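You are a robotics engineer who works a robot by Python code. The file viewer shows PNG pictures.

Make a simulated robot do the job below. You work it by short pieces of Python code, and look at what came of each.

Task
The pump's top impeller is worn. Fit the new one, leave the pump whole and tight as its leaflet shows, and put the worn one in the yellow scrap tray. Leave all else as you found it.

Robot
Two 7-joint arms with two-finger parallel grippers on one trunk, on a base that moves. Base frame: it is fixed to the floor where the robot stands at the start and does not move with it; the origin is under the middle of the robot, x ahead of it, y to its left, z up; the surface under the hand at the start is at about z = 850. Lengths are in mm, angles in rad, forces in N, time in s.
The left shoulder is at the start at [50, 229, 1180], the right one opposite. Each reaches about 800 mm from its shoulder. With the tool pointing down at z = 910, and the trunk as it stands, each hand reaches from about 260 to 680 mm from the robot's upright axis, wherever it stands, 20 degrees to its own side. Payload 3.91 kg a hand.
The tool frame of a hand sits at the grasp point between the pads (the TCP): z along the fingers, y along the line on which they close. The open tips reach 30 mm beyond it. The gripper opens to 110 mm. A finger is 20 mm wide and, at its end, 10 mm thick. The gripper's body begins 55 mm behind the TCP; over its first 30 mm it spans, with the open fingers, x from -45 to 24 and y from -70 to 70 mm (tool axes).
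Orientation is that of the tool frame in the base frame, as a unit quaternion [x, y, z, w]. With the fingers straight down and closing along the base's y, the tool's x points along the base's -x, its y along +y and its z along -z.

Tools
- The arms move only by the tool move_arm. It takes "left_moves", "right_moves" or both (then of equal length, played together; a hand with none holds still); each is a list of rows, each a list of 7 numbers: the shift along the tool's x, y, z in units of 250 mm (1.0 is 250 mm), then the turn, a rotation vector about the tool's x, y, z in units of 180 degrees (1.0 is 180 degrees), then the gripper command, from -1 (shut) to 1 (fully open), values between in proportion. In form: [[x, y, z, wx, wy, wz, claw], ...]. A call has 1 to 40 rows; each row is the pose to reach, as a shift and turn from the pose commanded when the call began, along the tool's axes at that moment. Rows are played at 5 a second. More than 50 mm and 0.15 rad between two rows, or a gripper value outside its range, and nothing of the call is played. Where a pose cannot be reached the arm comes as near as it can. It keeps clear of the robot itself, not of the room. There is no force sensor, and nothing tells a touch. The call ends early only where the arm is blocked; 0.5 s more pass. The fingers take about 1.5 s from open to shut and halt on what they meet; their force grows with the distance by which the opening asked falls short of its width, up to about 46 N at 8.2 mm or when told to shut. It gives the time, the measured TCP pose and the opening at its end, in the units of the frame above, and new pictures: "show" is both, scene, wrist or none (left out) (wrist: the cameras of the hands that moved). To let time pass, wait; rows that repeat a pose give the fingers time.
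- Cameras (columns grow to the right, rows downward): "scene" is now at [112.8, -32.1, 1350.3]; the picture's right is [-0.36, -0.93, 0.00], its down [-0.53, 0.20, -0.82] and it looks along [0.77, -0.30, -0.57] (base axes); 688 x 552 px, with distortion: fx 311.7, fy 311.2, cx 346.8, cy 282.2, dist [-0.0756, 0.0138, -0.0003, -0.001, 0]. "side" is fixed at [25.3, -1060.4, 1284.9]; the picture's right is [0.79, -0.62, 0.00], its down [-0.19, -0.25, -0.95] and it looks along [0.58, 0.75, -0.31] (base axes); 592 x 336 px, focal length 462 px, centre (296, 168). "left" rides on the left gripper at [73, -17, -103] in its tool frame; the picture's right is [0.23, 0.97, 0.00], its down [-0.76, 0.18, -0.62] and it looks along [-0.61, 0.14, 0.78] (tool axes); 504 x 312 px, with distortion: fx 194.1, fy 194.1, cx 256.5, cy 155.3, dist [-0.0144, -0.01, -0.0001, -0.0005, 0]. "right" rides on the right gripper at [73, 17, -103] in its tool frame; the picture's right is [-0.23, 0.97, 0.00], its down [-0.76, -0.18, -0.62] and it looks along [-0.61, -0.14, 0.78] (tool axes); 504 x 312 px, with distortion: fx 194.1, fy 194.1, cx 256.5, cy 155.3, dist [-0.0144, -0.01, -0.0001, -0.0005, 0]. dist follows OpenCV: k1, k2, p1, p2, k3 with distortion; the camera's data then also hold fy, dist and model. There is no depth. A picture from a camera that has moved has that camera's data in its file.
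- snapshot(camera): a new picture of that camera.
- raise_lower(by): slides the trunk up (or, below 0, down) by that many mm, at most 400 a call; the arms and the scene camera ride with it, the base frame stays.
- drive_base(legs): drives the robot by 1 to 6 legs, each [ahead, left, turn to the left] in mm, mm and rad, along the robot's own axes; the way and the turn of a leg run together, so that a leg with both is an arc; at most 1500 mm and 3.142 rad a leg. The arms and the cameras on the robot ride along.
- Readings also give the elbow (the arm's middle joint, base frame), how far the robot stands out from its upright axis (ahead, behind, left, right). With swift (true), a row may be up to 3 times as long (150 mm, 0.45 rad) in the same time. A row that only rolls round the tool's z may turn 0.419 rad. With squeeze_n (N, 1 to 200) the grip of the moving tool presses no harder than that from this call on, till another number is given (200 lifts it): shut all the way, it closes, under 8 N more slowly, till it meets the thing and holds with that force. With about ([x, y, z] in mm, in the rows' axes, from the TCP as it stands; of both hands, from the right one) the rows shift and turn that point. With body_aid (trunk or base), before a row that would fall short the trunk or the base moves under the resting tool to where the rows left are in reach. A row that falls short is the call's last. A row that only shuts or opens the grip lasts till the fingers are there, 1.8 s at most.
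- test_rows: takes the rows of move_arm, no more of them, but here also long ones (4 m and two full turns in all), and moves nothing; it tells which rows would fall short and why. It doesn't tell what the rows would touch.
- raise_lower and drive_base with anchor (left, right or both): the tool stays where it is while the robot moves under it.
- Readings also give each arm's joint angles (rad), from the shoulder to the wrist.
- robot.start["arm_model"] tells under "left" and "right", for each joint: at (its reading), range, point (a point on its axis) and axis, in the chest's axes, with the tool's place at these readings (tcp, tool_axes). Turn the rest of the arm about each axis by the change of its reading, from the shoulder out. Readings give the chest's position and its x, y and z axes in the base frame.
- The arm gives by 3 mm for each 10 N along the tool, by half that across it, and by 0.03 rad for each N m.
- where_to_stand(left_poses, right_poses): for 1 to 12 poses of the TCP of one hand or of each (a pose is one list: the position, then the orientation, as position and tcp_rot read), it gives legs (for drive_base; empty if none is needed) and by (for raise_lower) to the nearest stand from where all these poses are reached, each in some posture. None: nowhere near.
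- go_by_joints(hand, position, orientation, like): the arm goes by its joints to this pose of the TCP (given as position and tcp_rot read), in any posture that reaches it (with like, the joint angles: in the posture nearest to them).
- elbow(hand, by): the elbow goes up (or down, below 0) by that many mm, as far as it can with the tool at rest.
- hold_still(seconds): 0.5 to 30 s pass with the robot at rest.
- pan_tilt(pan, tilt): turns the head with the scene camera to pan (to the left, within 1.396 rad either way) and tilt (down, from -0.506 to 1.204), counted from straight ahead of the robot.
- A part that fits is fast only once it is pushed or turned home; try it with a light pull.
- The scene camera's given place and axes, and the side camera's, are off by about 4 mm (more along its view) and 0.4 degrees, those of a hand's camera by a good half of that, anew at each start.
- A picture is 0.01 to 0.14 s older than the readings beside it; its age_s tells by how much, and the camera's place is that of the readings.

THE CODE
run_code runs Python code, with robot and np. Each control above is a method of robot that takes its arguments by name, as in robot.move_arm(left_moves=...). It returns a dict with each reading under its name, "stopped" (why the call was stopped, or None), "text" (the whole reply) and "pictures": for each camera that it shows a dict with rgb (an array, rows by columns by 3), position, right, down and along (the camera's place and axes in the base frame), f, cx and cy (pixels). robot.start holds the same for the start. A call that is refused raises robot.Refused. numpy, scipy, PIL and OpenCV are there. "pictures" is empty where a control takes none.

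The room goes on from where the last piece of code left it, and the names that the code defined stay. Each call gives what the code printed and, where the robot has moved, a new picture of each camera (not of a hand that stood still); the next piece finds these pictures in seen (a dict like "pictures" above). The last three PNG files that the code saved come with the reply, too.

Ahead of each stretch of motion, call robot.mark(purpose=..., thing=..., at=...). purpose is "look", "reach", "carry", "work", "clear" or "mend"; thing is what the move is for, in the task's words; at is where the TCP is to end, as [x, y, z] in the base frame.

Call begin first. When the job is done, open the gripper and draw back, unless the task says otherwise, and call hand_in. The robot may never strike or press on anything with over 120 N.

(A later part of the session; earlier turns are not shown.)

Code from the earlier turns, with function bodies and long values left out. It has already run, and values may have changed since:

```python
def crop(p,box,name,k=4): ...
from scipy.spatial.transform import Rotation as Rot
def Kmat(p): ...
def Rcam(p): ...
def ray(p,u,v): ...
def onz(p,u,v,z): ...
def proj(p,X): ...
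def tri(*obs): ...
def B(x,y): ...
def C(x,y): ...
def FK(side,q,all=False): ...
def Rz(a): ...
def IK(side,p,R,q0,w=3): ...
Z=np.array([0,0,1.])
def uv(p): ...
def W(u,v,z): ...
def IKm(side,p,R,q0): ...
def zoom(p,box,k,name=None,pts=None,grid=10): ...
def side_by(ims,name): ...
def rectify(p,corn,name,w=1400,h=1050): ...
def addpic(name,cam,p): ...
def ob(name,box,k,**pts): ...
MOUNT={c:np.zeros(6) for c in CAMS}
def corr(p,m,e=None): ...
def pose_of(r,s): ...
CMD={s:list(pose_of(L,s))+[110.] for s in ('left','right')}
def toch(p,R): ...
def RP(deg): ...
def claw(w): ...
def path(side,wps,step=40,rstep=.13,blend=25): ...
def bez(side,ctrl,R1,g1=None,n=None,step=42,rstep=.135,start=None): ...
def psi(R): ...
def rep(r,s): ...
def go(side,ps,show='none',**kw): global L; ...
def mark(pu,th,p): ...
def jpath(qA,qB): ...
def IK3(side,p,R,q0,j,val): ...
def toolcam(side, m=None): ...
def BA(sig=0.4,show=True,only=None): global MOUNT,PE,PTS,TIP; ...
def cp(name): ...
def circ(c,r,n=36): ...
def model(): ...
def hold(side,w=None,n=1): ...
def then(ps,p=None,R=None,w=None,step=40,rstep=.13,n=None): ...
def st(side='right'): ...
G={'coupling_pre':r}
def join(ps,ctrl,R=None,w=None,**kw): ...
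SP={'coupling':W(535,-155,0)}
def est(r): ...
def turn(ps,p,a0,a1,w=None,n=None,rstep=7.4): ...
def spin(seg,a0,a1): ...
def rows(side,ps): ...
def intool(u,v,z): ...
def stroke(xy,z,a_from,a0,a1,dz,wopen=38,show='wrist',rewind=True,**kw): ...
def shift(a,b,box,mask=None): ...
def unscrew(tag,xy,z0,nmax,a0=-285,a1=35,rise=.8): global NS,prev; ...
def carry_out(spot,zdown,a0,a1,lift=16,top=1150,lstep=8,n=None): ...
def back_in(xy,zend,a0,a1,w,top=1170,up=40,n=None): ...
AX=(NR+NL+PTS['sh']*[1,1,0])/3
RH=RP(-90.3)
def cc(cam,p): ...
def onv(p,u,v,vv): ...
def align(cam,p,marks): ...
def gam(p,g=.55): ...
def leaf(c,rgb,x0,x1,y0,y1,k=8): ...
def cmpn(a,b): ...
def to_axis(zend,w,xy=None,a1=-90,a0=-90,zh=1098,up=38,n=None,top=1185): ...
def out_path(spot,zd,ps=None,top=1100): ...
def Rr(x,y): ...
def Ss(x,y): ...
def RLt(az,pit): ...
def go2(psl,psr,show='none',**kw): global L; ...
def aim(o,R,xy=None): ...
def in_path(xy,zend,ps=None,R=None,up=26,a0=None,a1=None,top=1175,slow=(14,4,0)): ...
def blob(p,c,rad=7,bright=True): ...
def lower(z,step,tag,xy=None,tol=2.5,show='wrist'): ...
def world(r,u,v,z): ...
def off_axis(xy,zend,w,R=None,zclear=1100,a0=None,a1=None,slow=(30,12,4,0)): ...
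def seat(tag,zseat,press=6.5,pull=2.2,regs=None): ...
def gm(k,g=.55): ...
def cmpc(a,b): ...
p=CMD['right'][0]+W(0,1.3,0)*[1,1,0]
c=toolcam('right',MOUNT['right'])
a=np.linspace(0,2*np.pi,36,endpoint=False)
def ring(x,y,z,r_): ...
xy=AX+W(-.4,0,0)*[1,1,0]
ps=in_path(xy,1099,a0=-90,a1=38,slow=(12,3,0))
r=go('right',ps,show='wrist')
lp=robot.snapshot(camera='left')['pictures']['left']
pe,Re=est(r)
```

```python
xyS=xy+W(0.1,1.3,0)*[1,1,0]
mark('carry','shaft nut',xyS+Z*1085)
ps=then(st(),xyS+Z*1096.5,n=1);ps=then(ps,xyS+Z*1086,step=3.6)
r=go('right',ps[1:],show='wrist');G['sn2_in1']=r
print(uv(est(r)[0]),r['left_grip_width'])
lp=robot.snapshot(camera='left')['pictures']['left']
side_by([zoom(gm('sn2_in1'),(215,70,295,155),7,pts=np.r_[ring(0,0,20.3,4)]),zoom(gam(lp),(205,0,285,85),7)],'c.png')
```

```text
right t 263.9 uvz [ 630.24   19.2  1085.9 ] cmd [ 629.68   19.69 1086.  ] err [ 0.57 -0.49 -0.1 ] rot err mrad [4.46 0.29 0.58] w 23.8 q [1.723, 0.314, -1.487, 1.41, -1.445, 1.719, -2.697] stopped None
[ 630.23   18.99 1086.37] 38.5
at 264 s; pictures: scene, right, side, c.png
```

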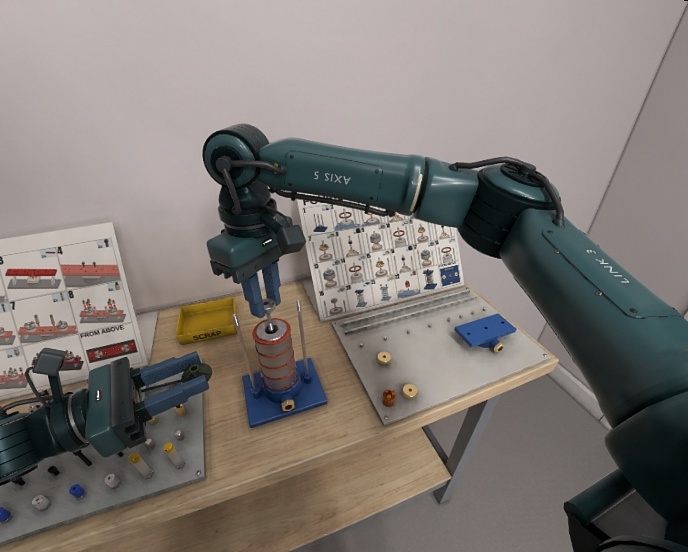

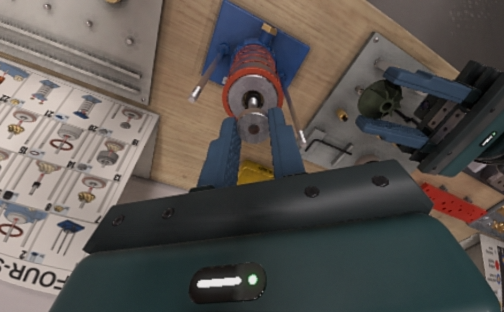

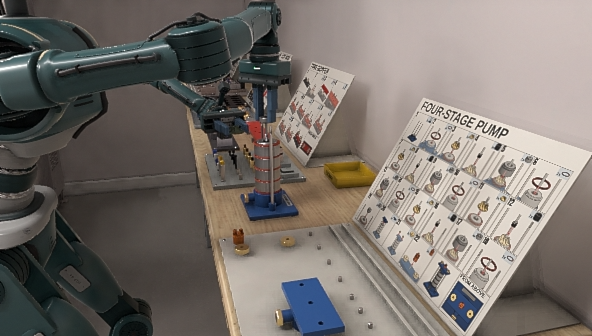

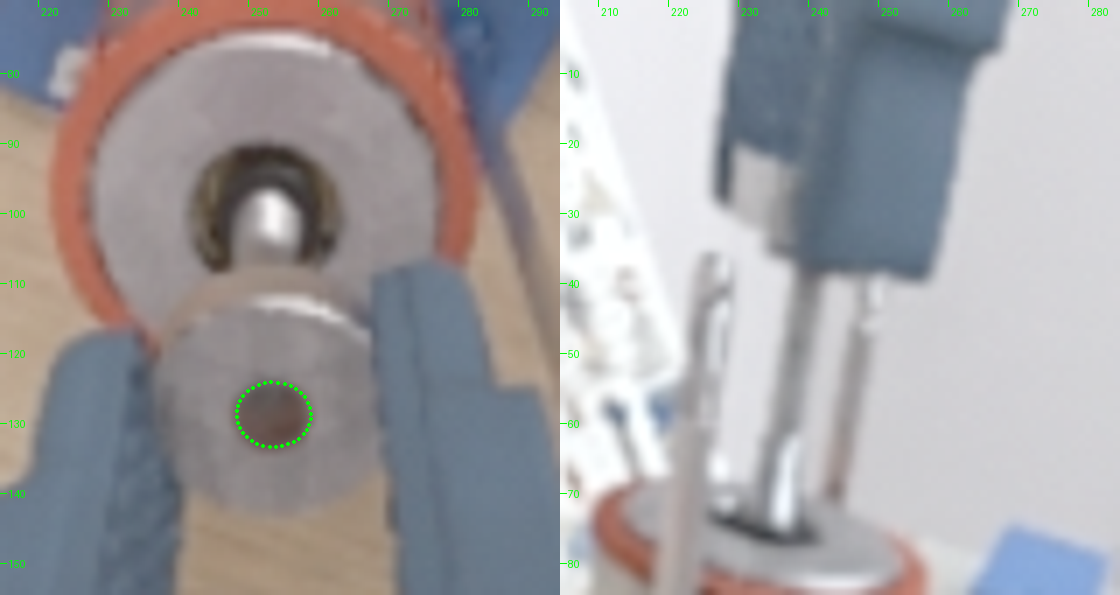

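```python
xyS=xy+W(-0.1,0.6,0)*[1,1,0]
mark('carry','shaft nut',xyS+Z*1054)
ps=then(st(),xyS+Z*1065,step=8);ps=then(ps,xyS+Z*1054,step=3)
r=go('right',ps[1:],show='wrist');G['sn2_in2']=r
print(uv(est(r)[0]),r['left_grip_width'])
lp=robot.snapshot(camera='left')['pictures']['left']
side_by([zoom(gm('sn2_in2'),(215,80,295,165),6,pts=np.r_[ring(0,0,20.3,4)]),zoom(gam(lp),(200,15,280,100),6)],'c.png')
```

```text
right t 265.8 uvz [ 629.13   18.74 1053.7 ] cmd [ 629.48   18.99 1054.  ] err [-0.34 -0.25 -0.3 ] rot err mrad [4.46 0.29 0.58] w 23.8 q [1.672, 0.325, -1.513, 1.438, -1.485, 1.669, -2.69] stopped None
[ 629.63   19.06 1054.38] 38.5
at 266 s; pictures: scene, right, side, c.png
```

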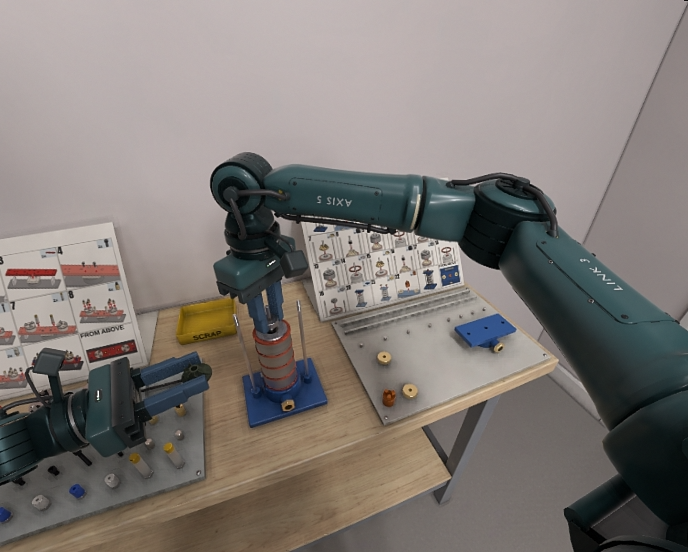

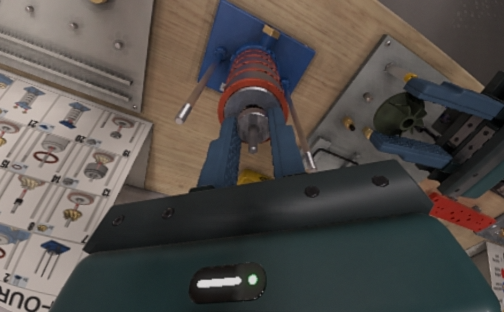

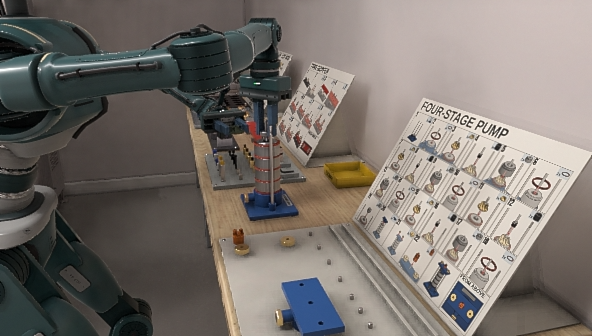

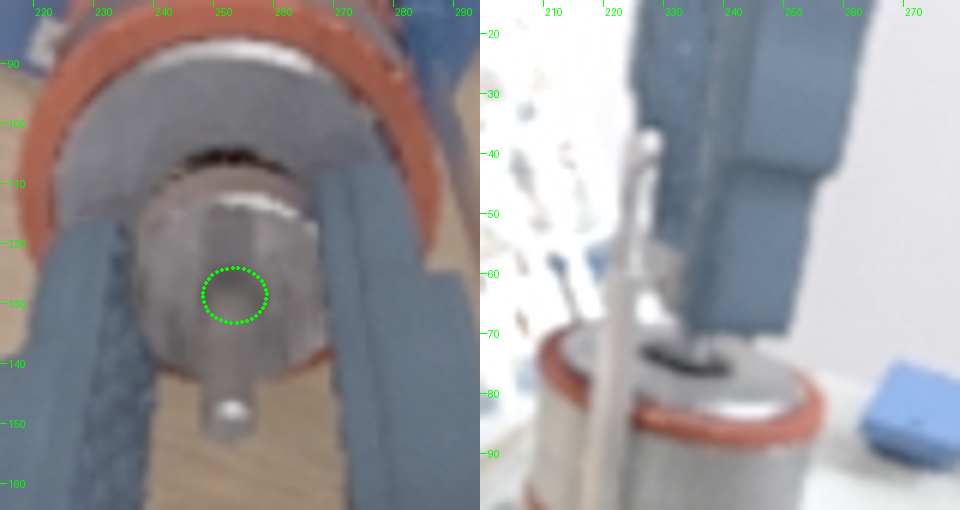

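```python
xyS=AX+W(-.3,0.1,0)*[1,1,0]
mark('work','shaft nut',xyS+Z*1048.6)
ps=then(st(),xyS+Z*1049.5,step=2.5)
ps=turn(ps,xyS+Z*1049.5,38,30,n=1);ps=turn(ps,xyS+Z*1048.6,30,-282,rstep=22.5)
r=go('right',ps[1:],show='wrist');G['sn2_s1']=r
print(uv(est(r)[0]),r['left_grip_width'])
lp=robot.snapshot(camera='left')['pictures']['left']
side_by([zoom(gm('sn2_s1'),(215,80,295,165),6,pts=np.r_[ring(0,0,20.3,4)]),zoom(gm('sn_s4'),(215,80,295,165),6),zoom(gam(lp),(200,15,280,100),6)],'c.png')
```

```text
right t 269.5 uvz [ 630.08   18.81 1050.  ] cmd [ 629.68   18.49 1048.6 ] err [0.41 0.32 1.4 ] rot err mrad [ 1.54 -1.28  5.67] w 23.8 q [1.857, 0.312, -1.791, 1.442, -1.285, 1.478, 2.861] stopped None
[ 630.23   18.13 1050.97] 38.5
at 270 s; pictures: scene, right, side, c.png
```

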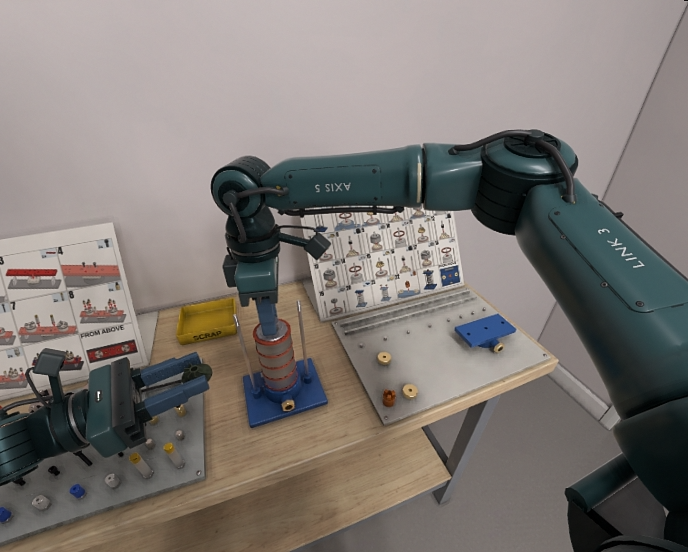

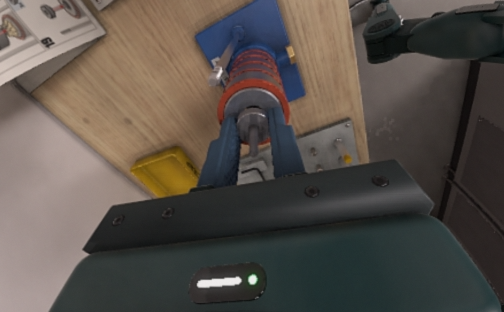

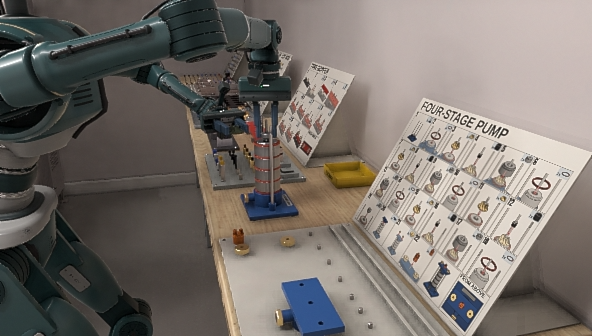

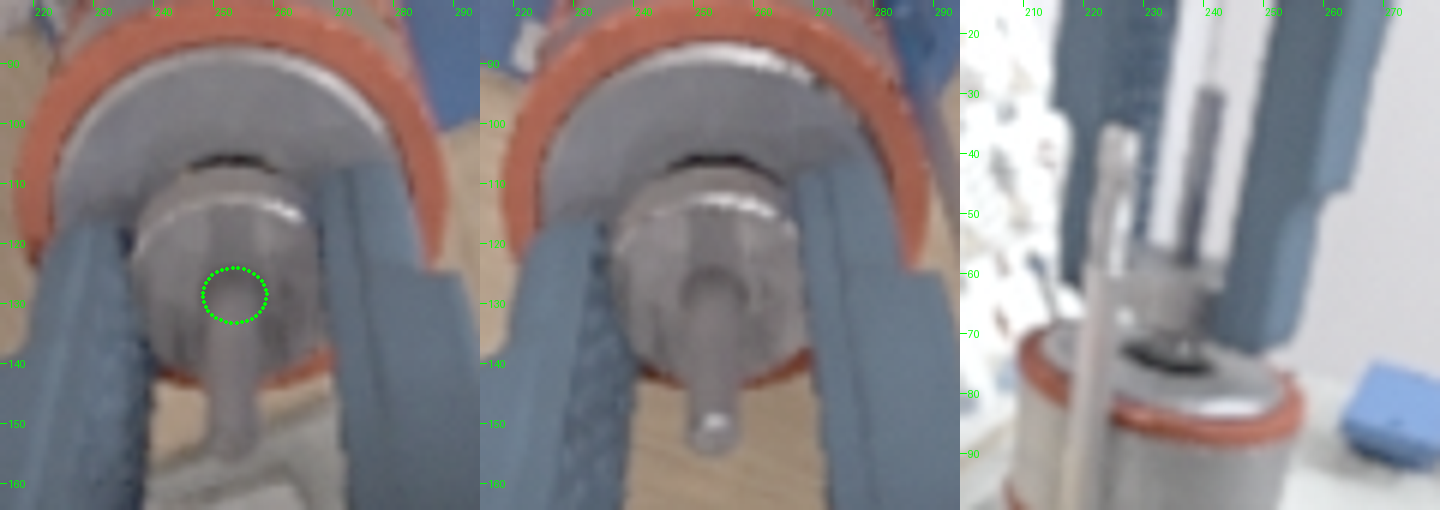

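```python
G['sn2_s1_left']=lp
mark('work','shaft nut',xyS+Z*1049.3)
r=stroke(xyS,1050.6,-282,38,-282,-1.4);G['sn2_s2']=r
print(r['left_grip_width'])
lp=robot.snapshot(camera='left')['pictures']['left'];G['sn2_s2_left']=lp
side_by([zoom(gm('sn2_s2'),(215,80,295,165),6,pts=np.r_[ring(0,0,20.3,4)]),zoom(gam(G['sn2_s1_left']),(215,45,260,90),11),zoom(gam(lp),(215,45,260,90),11)],'c.png')
```

```text
right t 277.4 uvz [ 630.05   18.36 1049.9 ] cmd [ 629.68   18.49 1049.2 ] err [ 0.37 -0.13  0.7 ] rot err mrad [-1.8   4.09 -7.74] w 23.8 q [1.852, 0.309, -1.787, 1.436, -1.285, 1.487, 2.869] stopped None
est [ 629.88   18.5  1050.3 ]
38.5
at 277 s; pictures: scene, left, side, c.png
```

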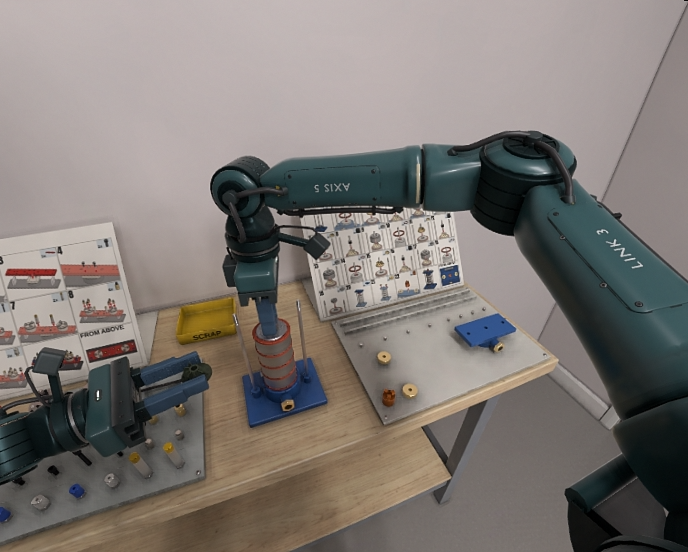

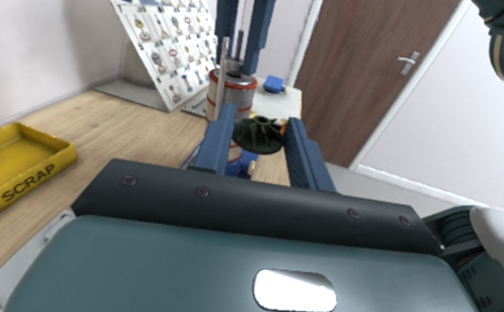

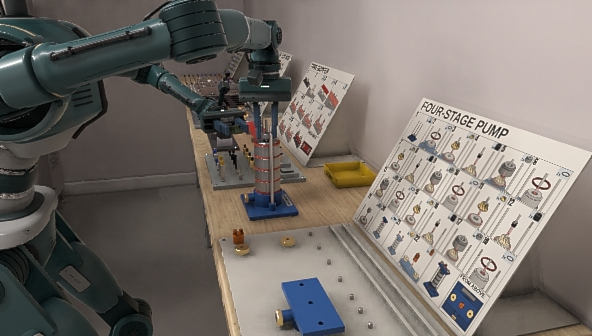

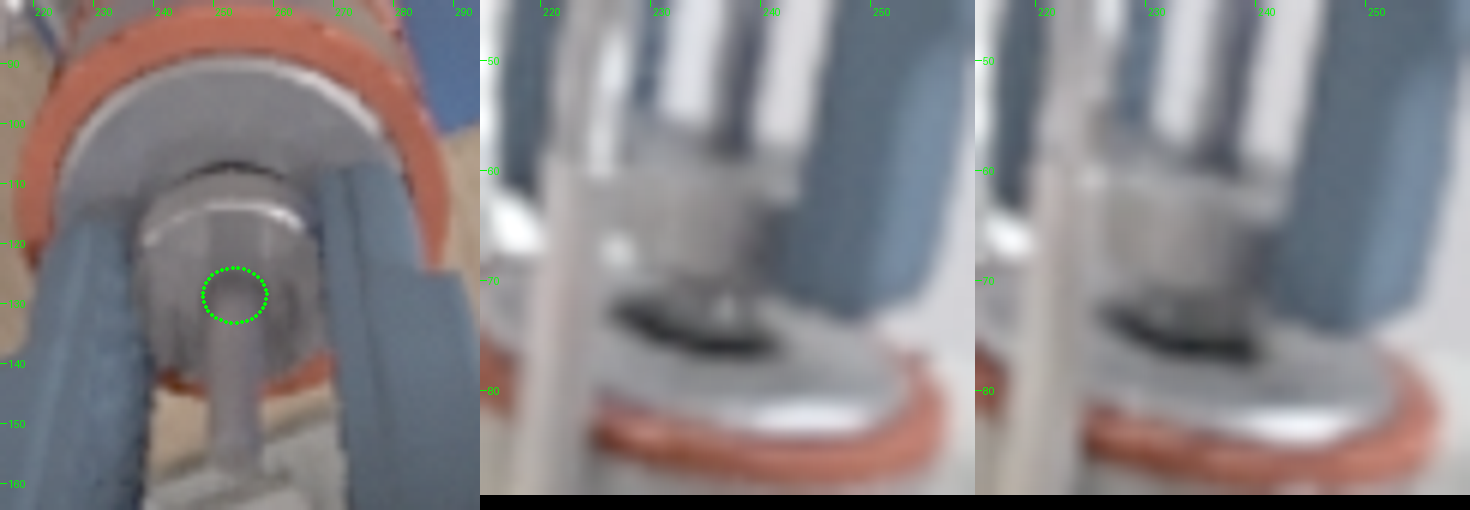

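```python
mark('work','shaft nut',xyS+Z*1048.2)
r=stroke(xyS,1049.8,-282,38,-282,-1.0);G['sn2_s3']=r
G['sn2_s3_left']=robot.snapshot(camera='left')['pictures']['left']
r=stroke(xyS,1049.1,-282,38,-282,-0.9);G['sn2_s4']=r
G['sn2_s4_left']=robot.snapshot(camera='left')['pictures']['left']
print(r['left_grip_width'])
side_by([zoom(gam(G[k+'_left']),(215,45,260,90),8) for k in('sn2_s1','sn2_s2','sn2_s3','sn2_s4')],'d.png')
side_by([zoom(gm(k),(225,95,285,160),6) for k in('sn2_s2','sn2_s3','sn2_s4','sn_pre')],'c.png')
```

```text
right t 285.2 uvz [ 630.75   18.76 1047.6 ] cmd [ 629.68   18.49 1048.8 ] err [ 1.07  0.27 -1.2 ] rot err mrad [-1.54  1.28  1.2 ] w 23.8 q [1.845, 0.311, -1.782, 1.438, -1.293, 1.487, 2.864] stopped None
est [ 630.58   18.28 1048.14]
right t 293.1 uvz [ 629.62   18.62 1046.7 ] cmd [ 629.68   18.49 1048.2 ] err [-0.06  0.12 -1.5 ] rot err mrad [ 1.54 -1.28 -4.2 ] w 23.8 q [1.845, 0.312, -1.775, 1.443, -1.297, 1.489, 2.873] stopped None
est [ 629.64   18.82 1047.1 ]
38.5
at 293 s; pictures: scene, left, side, d.png, c.png
```

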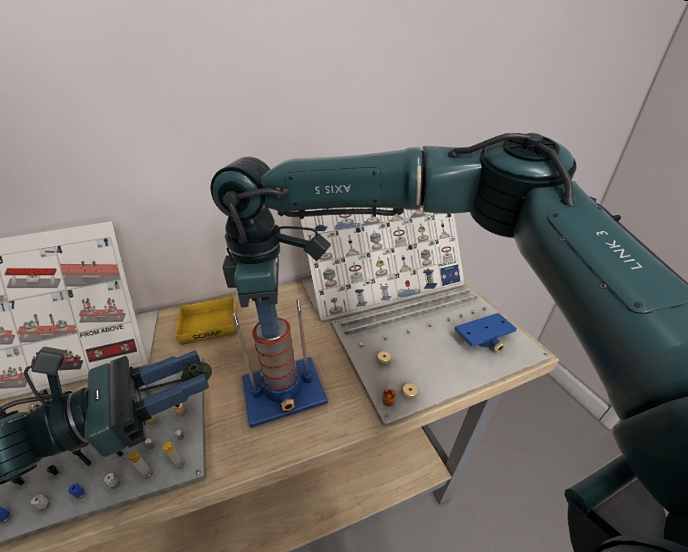

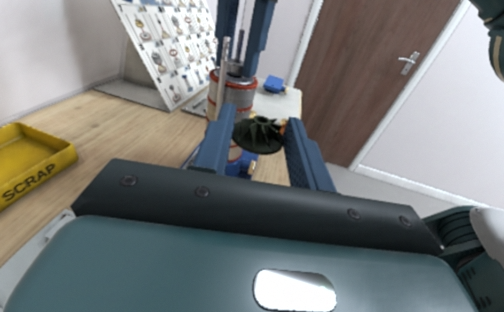

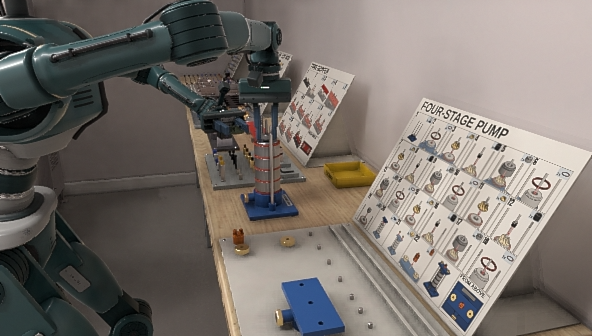

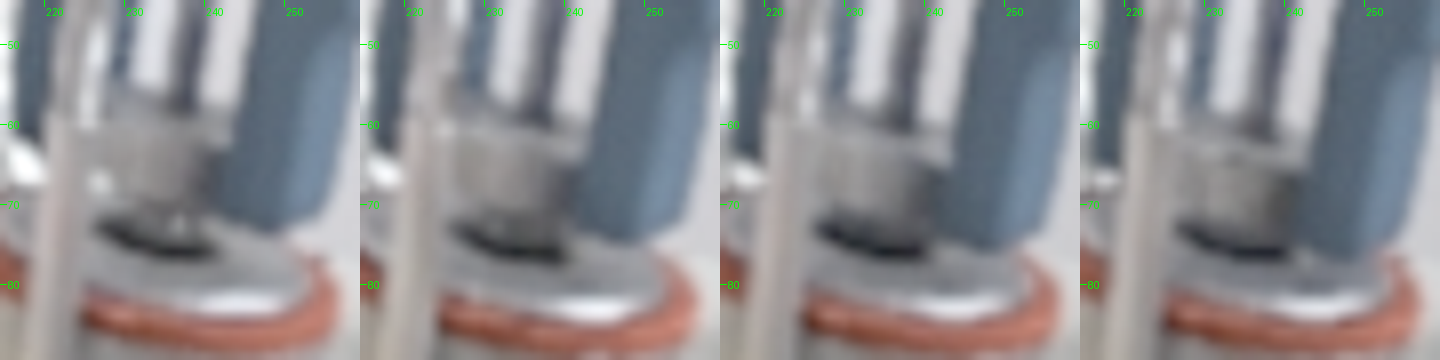

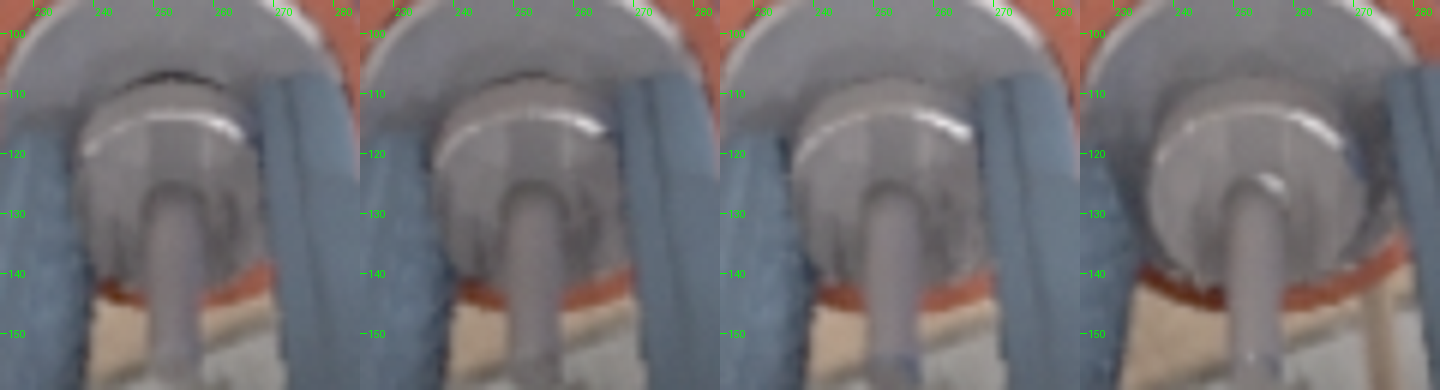

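```python
mark('work','shaft nut',xyS+Z*1048.2)
r=stroke(xyS,1048.8,-282,38,-282,-0.6);G['sn2_s5']=r
G['sn2_s5_left']=robot.snapshot(camera='left')['pictures']['left']
print(r['left_grip_width'])
side_by([zoom(gam(G[k+'_left']),(215,45,260,90),8) for k in('sn2_s3','sn2_s4','sn2_s5')],'d.png')
side_by([zoom(gm(k),(225,95,285,160),7) for k in('sn2_s4','sn2_s5','sn_pre')],'c.png')
for k in ['sn2_s1','sn2_s2','sn2_s3','sn2_s4','sn2_s5','sn_pre']: print(k,G[k]['right_joint angles'],Rot.from_matrix(RP(-282).T@est(G[k])[1]).as_rotvec()*1000)
```

```text
right t 301.0 uvz [ 630.63   18.28 1048.1 ] cmd [ 629.68   18.49 1048.2 ] err [ 0.95 -0.21 -0.1 ] rot err mrad [2.55 3.08 7.44] w 23.8 q [1.827, 0.314, -1.763, 1.442, -1.312, 1.496, 2.862] stopped None
est [ 630.33   18.45 1048.75]
38.5
sn2_s1 [1.857, 0.312, -1.791, 1.442, -1.285, 1.478, 2.861] [ 1.54 -1.69 -5.07]
sn2_s2 [1.852, 0.309, -1.787, 1.436, -1.285, 1.487, 2.869] [-3.3   1.89  8.1 ]
sn2_s3 [1.845, 0.311, -1.782, 1.438, -1.293, 1.487, 2.864] [-2.15  2.61 -0.39]
sn2_s4 [1.845, 0.312, -1.775, 1.443, -1.297, 1.489, 2.873] [ 0.12 -1.37  4.46]
sn2_s5 [1.827, 0.314, -1.763, 1.442, -1.312, 1.496, 2.862] [-3.72 -0.79 -8.38]
sn_pre [1.848, 0.314, -1.777, 1.442, -1.293, 1.489, 2.869] [ 1.23 -2.16  1.99]
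at 301 s; pictures: scene, left, side, d.png, c.png
```

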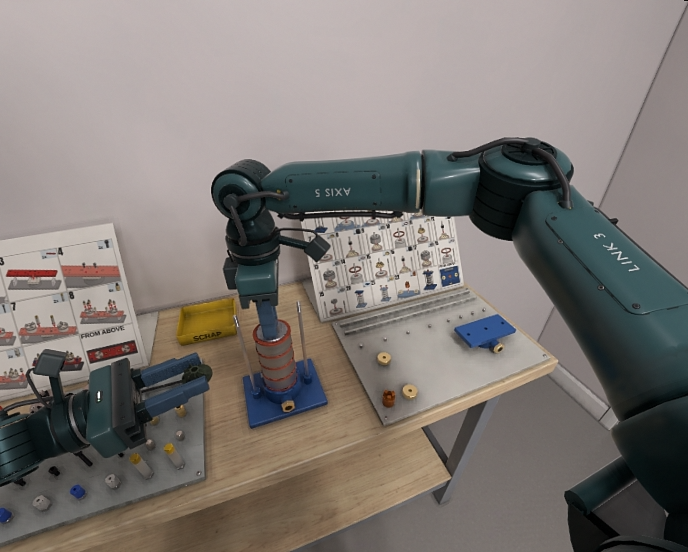

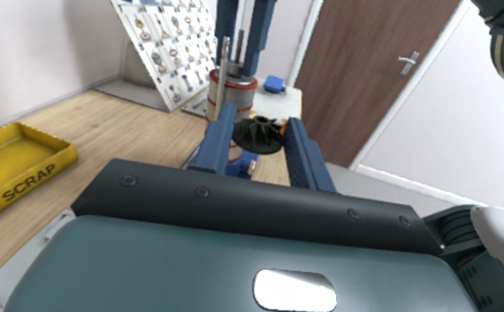

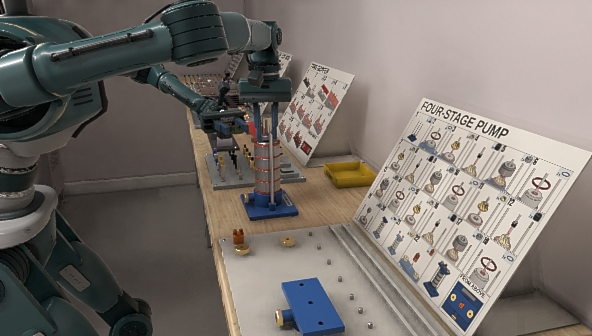

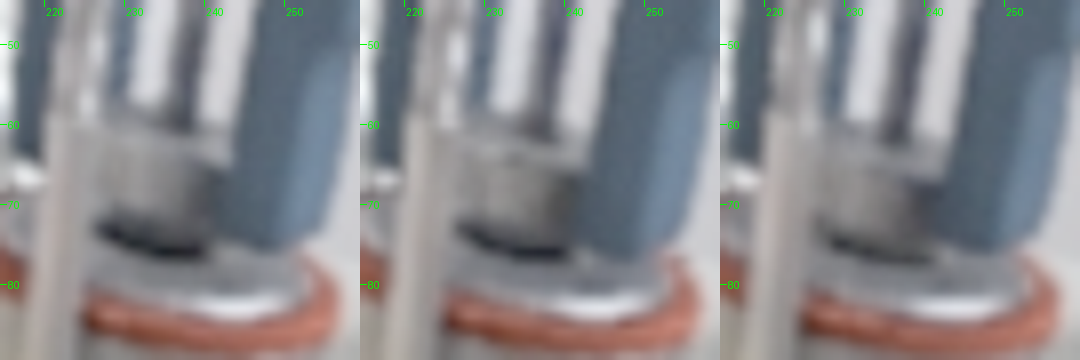

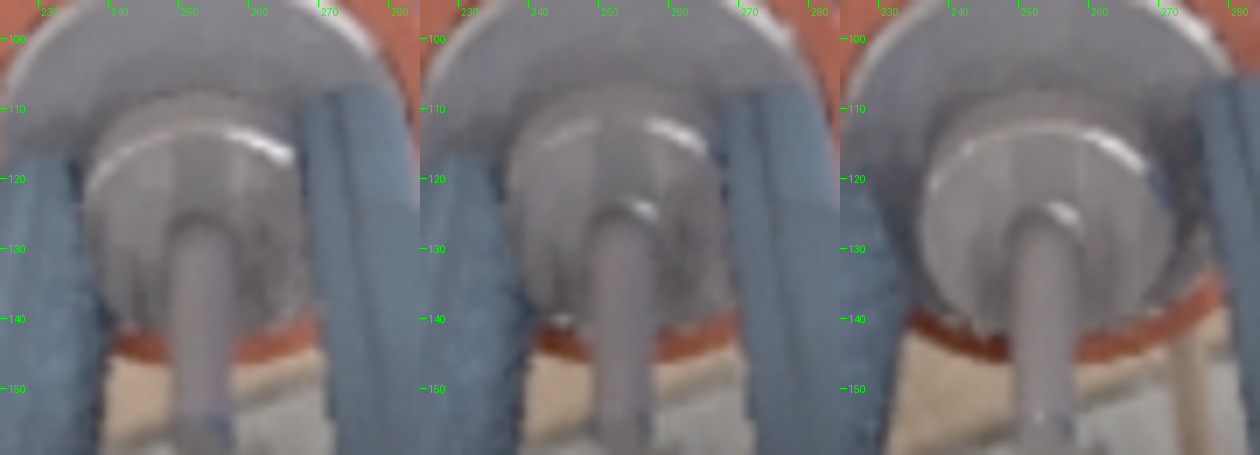

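```python
ks=['sn2_s1','sn2_s2','sn2_s3','sn2_s4','sn2_s5','sn_pre']
ref=G['sn2_s5']['pictures']['right']['rgb']
from scipy.ndimage import map_coordinates,gaussian_filter
def peak_y(a,x0,x1,y0,y1):
    pr=a[y0:y1,x0:x1].astype(float).mean(2).mean(1);i=pr.argmax();i=min(max(i,1),len(pr)-2)
    return y0+i+0.5*(pr[i-1]-pr[i+1])/(pr[i-1]-2*pr[i]+pr[i+1])
for k in ks:
    a=G[k]['pictures']['right']['rgb']
    so=shift(ref,a,(232,82,274,96))
    sb=shift(ref,a,(240,139,266,150),mask=lambda x,y:(x<248)|(x>259))
    sn=shift(ref,a,(242,108,265,119))
    print(k,'oring',so.round(2),'far ring',sb.round(2),'nut',sn.round(2),'nut-oring',round(sn[1]-so[1],2), uv(est(G[k])[0]).round(1))
ref=G['sn2_s5_left']['rgb']
for k in ks[:5]:
    a=G[k+'_left']['rgb']
    so=shift(ref,a,(225,78,255,92));sn=shift(ref,a,(229,59,240,68))
    print(k,so.round(2),sn.round(2),(sn-so).round(2))
```

```text
sn2_s1 oring [ 0.04 -1.41] far ring [ 0.18 -1.88] nut [-0.19  0.7 ] nut-oring 2.11 [ 630.2   18.1 1051. ]
sn2_s2 oring [0.13 0.01] far ring [ 0.11 -0.5 ] nut [-0.1   1.64] nut-oring 1.62 [ 629.9   18.5 1050.3]
sn2_s3 oring [-0.06  0.11] far ring [ 0.02 -0.01] nut [0.   1.25] nut-oring 1.14 [ 630.6   18.3 1048.1]
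sn2_s4 oring [-0.03  0.32] far ring [-0.08  0.38] nut [-0.24  1.07] nut-oring 0.75 [ 629.6   18.8 1047.1]
sn2_s5 oring [0. 0.] far ring [0. 0.] nut [ 0. -0.] nut-oring -0.0 [ 630.3   18.5 1048.7]
sn_pre oring [0.58 0.48] far ring [0.11 0.39] nut [0.96 1.27] nut-oring 0.79 [ 630.    19.  1048.1]
sn2_s1 [ 0.22 -0.46] [-0.    0.24] [-0.22  0.7 ]
sn2_s2 [-0.42  0.08] [ 0.17 -2.53] [ 0.59 -2.61]
sn2_s3 [ 0.15 -0.04] [ 0.59 -1.84] [ 0.45 -1.79]
sn2_s4 [ 0.23 -0.06] [ 0.36 -1.17] [ 0.13 -1.11]
sn2_s5 [-0.  0.] [-0.  0.] [ 0. -0.]
at 301 s; pictures: none, as the robot has not moved
```

```python
mark('work','shaft nut',xyS+Z*1048.2)
r=stroke(xyS,1048.5,-282,38,-282,-0.3);G['sn2_s6']=r
G['sn2_s6_left']=robot.snapshot(camera='left')['pictures']['left']
print(r['left_grip_width'])
side_by([zoom(gam(G[k+'_left']),(215,45,260,90),8) for k in('sn2_s4','sn2_s5','sn2_s6')],'d.png')
side_by([zoom(gm(k),(225,95,285,160),7) for k in('sn2_s5','sn2_s6','sn_pre')],'c.png')
ref=G['sn2_s5']['pictures']['right']['rgb'];a=r['pictures']['right']['rgb']
so=shift(ref,a,(232,82,274,96));sn=shift(ref,a,(242,108,265,119));print(so,sn,sn-so,Rot.from_matrix(RP(-282).T@est(r)[1]).as_rotvec()*1000)
ref=G['sn2_s5_left']['rgb'];a=G['sn2_s6_left']['rgb']
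so=shift(ref,a,(225,78,255,92));sn=shift(ref,a,(229,59,240,68));print(so,sn,sn-so)
```

```text
right t 308.9 uvz [ 629.82   17.62 1048.7 ] cmd [ 629.68   18.49 1048.2 ] err [ 0.14 -0.87  0.5 ] rot err mrad [-3.83 -4.61  0.27] w 25.6 q [1.826, 0.319, -1.751, 1.449, -1.323, 1.506, 2.876] stopped None
est [ 630.11   17.34 1048.79]
38.5
[0.51 1.68] [0.23 1.5 ] [-0.28 -0.18] [4.87 2.93 0.15]
[0.2  0.03] [ 0.26 -0.07] [ 0.06 -0.1 ]
at 309 s; pictures: scene, left, side, d.png, c.png
```

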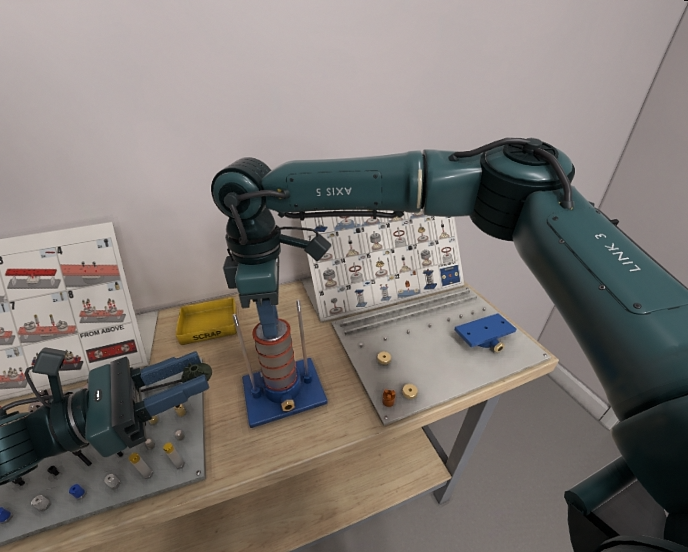

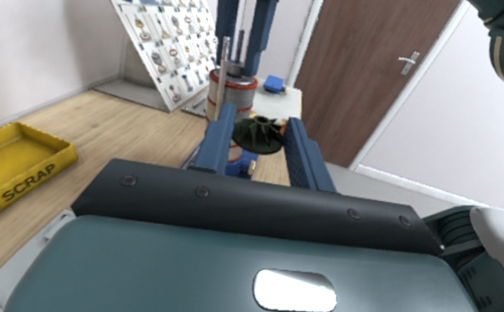

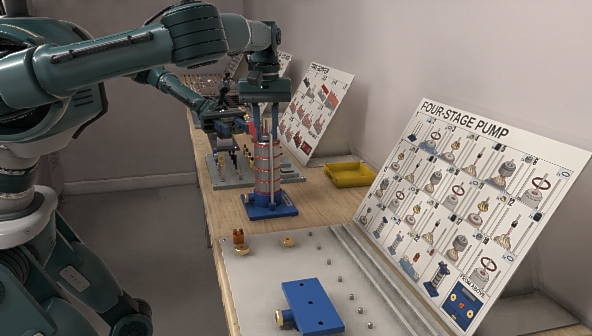

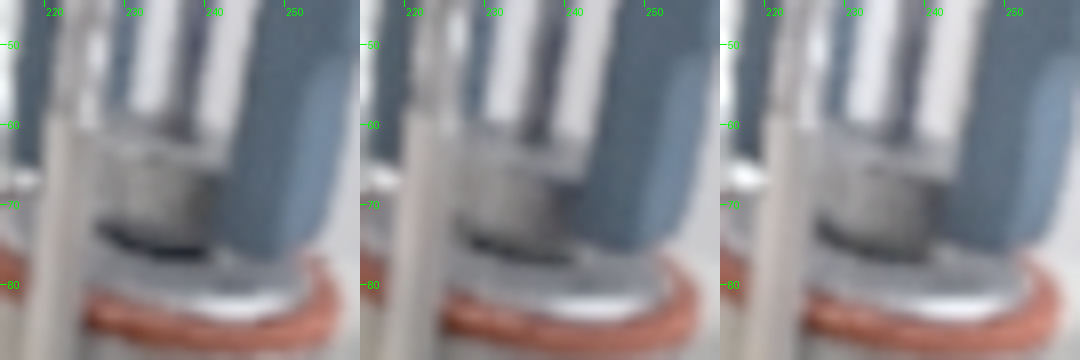

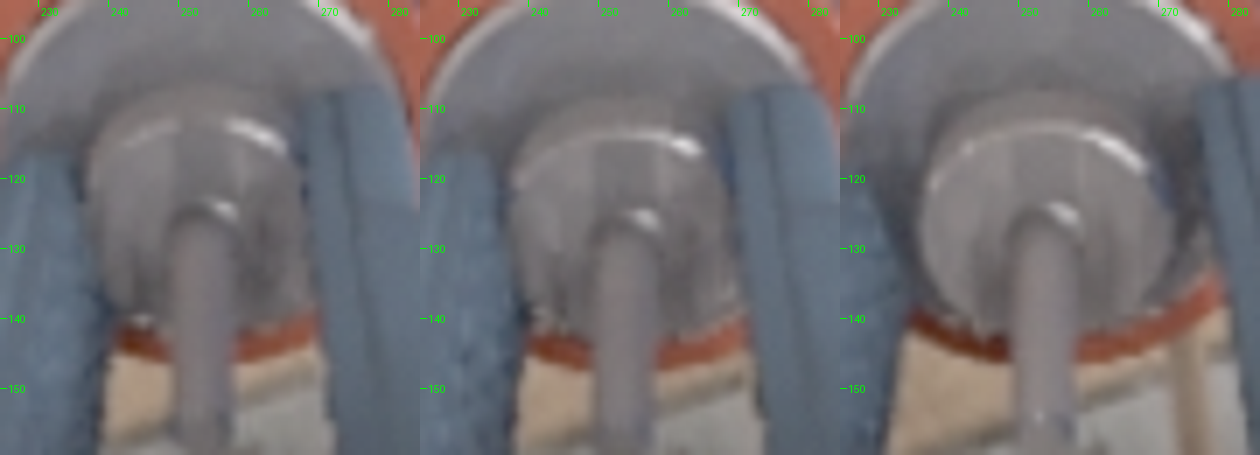

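```python
for k in ['head_pre','head_grip','head_pull','head_up','head_down','head_rel']:
    print(k,uv(est(G[k])[0]).round(1),G[k]['right_grip_width'],(Rot.from_matrix(RH.T@est(G[k])[1]).as_rotvec()*1000).round(1))
side_by([zoom(gm(k),(170,0,340,200),3) for k in('head_grip','head_up','head_rel')],'c.png')
print(uv(SP['head']))
```

```text
head_pre [ 630.6   -3.9 1058.5] 66.3 [ 1.2 -2.2  3.1]
head_grip [ 630.2   -3.6 1058.7] 57.6 [ 1.1 -2.4  2.8]
head_pull [ 629.8   -3.  1069.8] 57.6 [-2.  -3.   0.6]
head_up [ 629.9   -3.8 1121.5] 57.6 [-2.4 -3.1  0.3]
head_down [ 599.9 -448.   906.5] 57.6 [-1.6 -0.8  0.5]
head_rel [ 600.3 -446.4  904.4] 69.7 [-2.1 -0.9 -0.6]
[ 600. -446.    0.]
at 309 s; pictures: c.png
```

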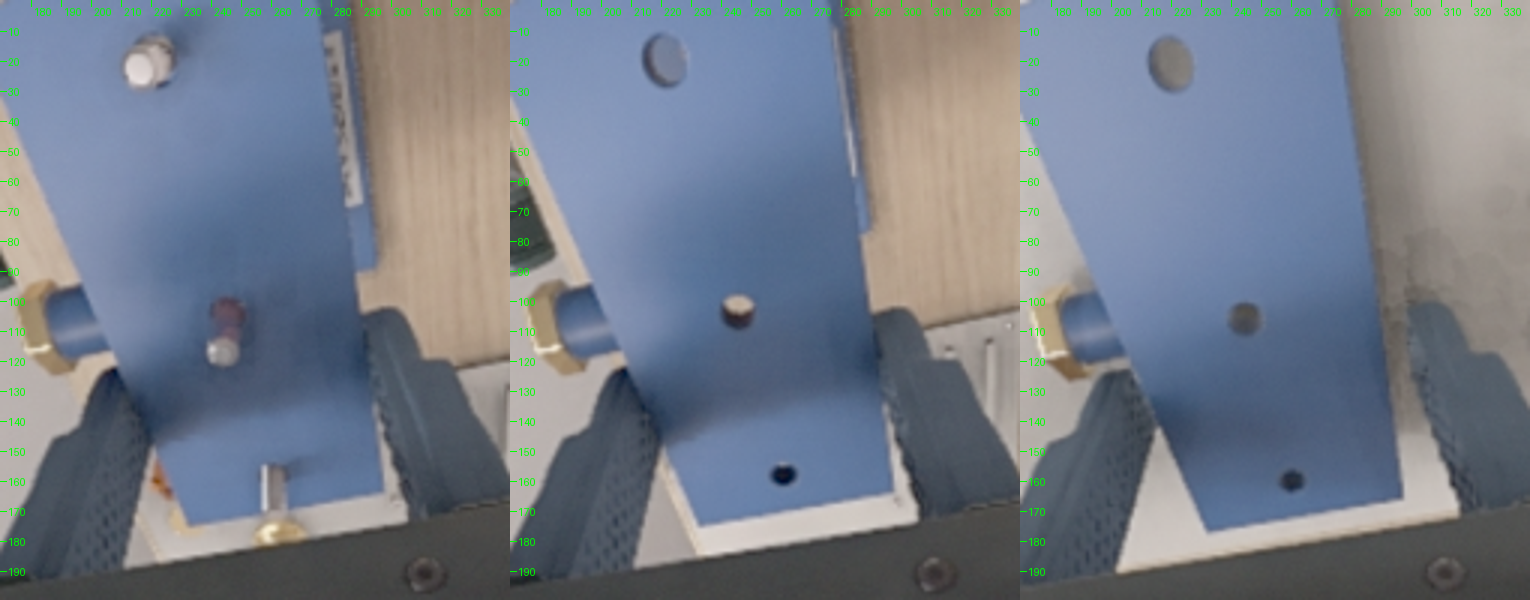

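```python
mark('clear','shaft nut',xyS+Z*1095)
ps=then(st(),w=38);ps=then(ps,xyS+Z*1062,n=1);ps=then(ps,xyS+Z*1095,n=1)
go('right',ps[1:])
xyH=W(599.7,-447.6,0)*[1,1,0]
ps=off_axis(xyH,906.2,70,zclear=1098,a0=-282,a1=-90.3,slow=(36,16,5,0))
print(len(ps),robot.test_rows(right_moves=rows('right',ps))['text'][:300])
mark('reach','pump head',xyH+Z*906.2)
r=go('right',ps,show='wrist');G['head2_pre']=r
print(uv(est(r)[0]),r['left_grip_width'])
side_by([zoom(gm(k),(170,0,340,200),4) for k in('head_up','head2_pre')],'c.png')
```

```text
right t 310.2 uvz [ 628.98   17.81 1097.1 ] cmd [ 629.68   18.49 1095.  ] err [-0.69 -0.68  2.1 ] rot err mrad [0.   0.   0.27] w 38.4 q [1.894, 0.307, -1.702, 1.4, -1.264, 1.593, 2.852] stopped None
27 every row is in reach
right t 315.9 uvz [ 599.59 -447.54  906.5 ] cmd [ 599.7 -447.6  906.2] err [-0.11  0.06  0.3 ] rot err mrad [ 1.66 -1.11  1.56] w 70.1 q [1.501, 1.216, -1.751, 1.281, -1.522, 1.328, -1.51] stopped None
[ 599.66 -447.2   907.17] 38.5
at 316 s; pictures: scene, right, side, c.png
```

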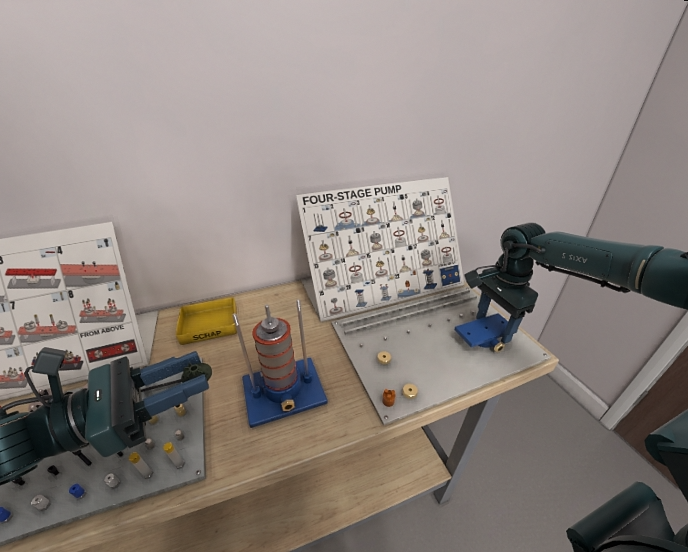

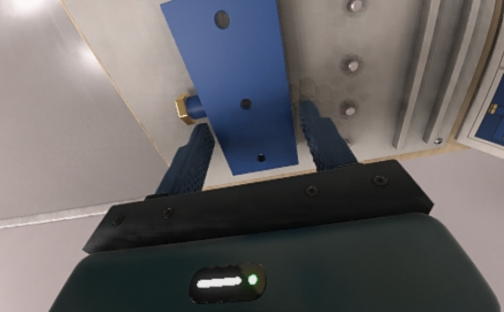

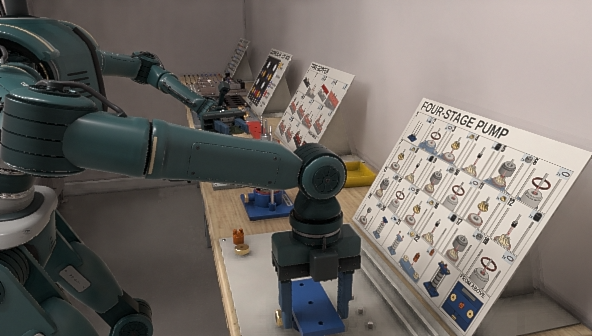

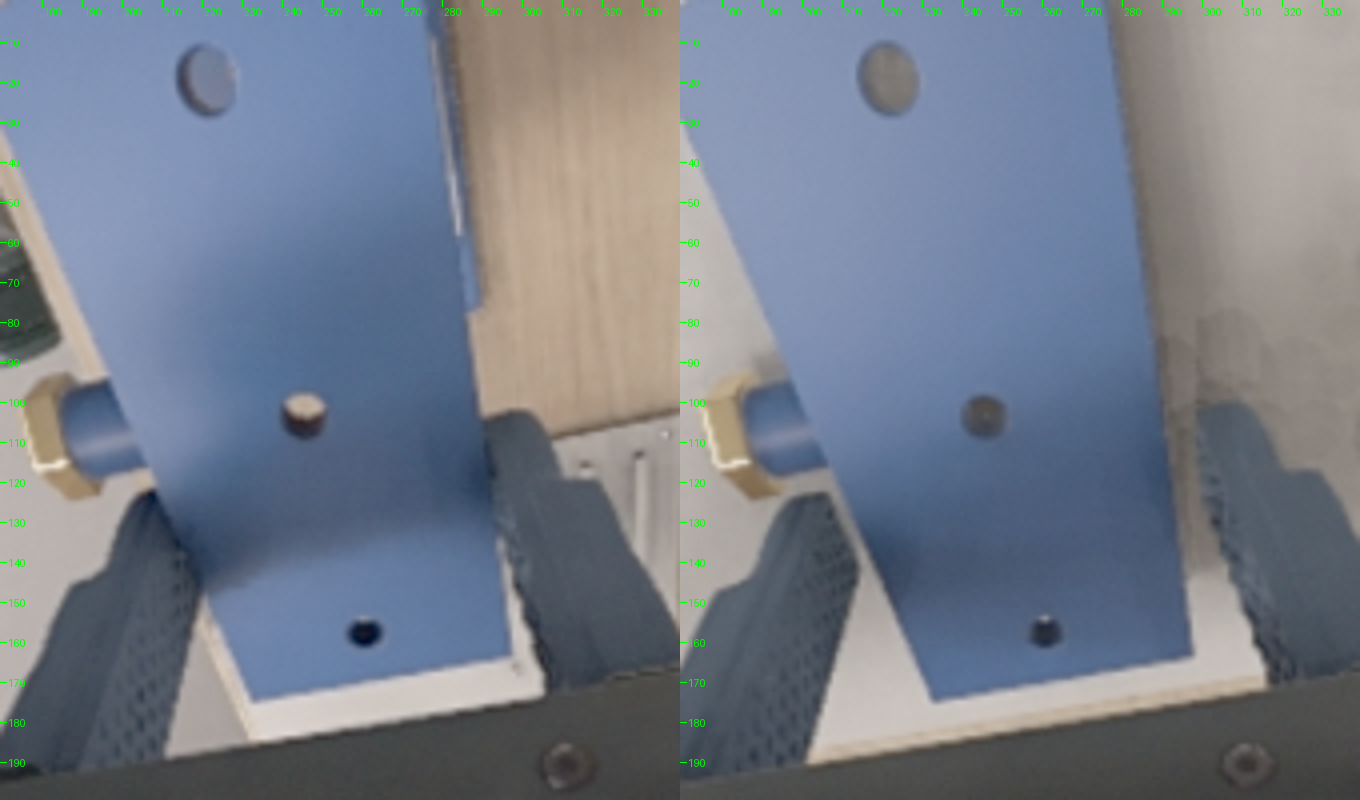

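```python
mark('reach','pump head',xyH+Z*906.2)
r=go('right',hold('right',0),show='wrist');G['head2_grip']=r
a=G['head_up']['pictures']['right']['rgb'];b=r['pictures']['right']['rgb']
for nm,box in dict(l=(210,8,232,32),c=(237,95,254,112),r=(253,151,268,164),port=(174,90,200,126)).items(): print(nm,shift(a,b,box))
xyP=W(629.6,-3.5,0)*[1,1,0]
ps=st();p0=ps[0][0]
ps=then(ps,p0+Z*30,step=15)
seg=bez('right',[p0*[1,1,0]+Z*1150,p0*[.5,.5,0]+xyP*.5+Z*1180,xyP+Z*1175,xyP+Z*1132],RH,start=ps[-1],step=40)
ps+=seg;ps=then(ps,xyP+Z*1121,n=1);ps=then(ps,xyP+Z*1118,n=1)
print(np.array([uv(x[0]) for x in ps]).round(0))
print(robot.test_rows(right_moves=rows('right',ps[1:]))['text'][:300])
```

```text
right t 317.0 uvz [ 599.48 -447.8   906.5 ] cmd [ 599.7 -447.6  906.2] err [-0.22 -0.2   0.3 ] rot err mrad [ 2.21 -3.89  1.56] w 57.9 q [1.501, 1.216, -1.751, 1.281, -1.522, 1.326, -1.51] stopped None
l [ 0.29 -1.19]
c [ 0.14 -6.  ]
r [-0.21 -0.75]
port [ 0.13 -1.06]
[[ 600. -448.  906.]
 [ 600. -448.  921.]
 [ 600. -448.  936.]
 [ 600. -445.  974.]
 [ 601. -435. 1011.]
 [ 602. -418. 1046.]
 [ 603. -394. 1075.]
 [ 605. -365. 1100.]
 [ 608. -332. 1119.]
 [ 610. -297. 1134.]
 [ 612. -260. 1145.]
 [ 615. -223. 1154.]
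 [ 617. -185. 1159.]
 [ 620. -147. 1162.]
 [ 623. -108. 1162.]
 [ 625.  -70. 1160.]
 [ 628.  -33. 1153.]
 [ 630.   -3. 1132.]
 [ 630.   -3. 1121.]
 [ 630.   -3. 1118.]]
every row is in reach
at 317 s; pictures: scene, right, left, side
```

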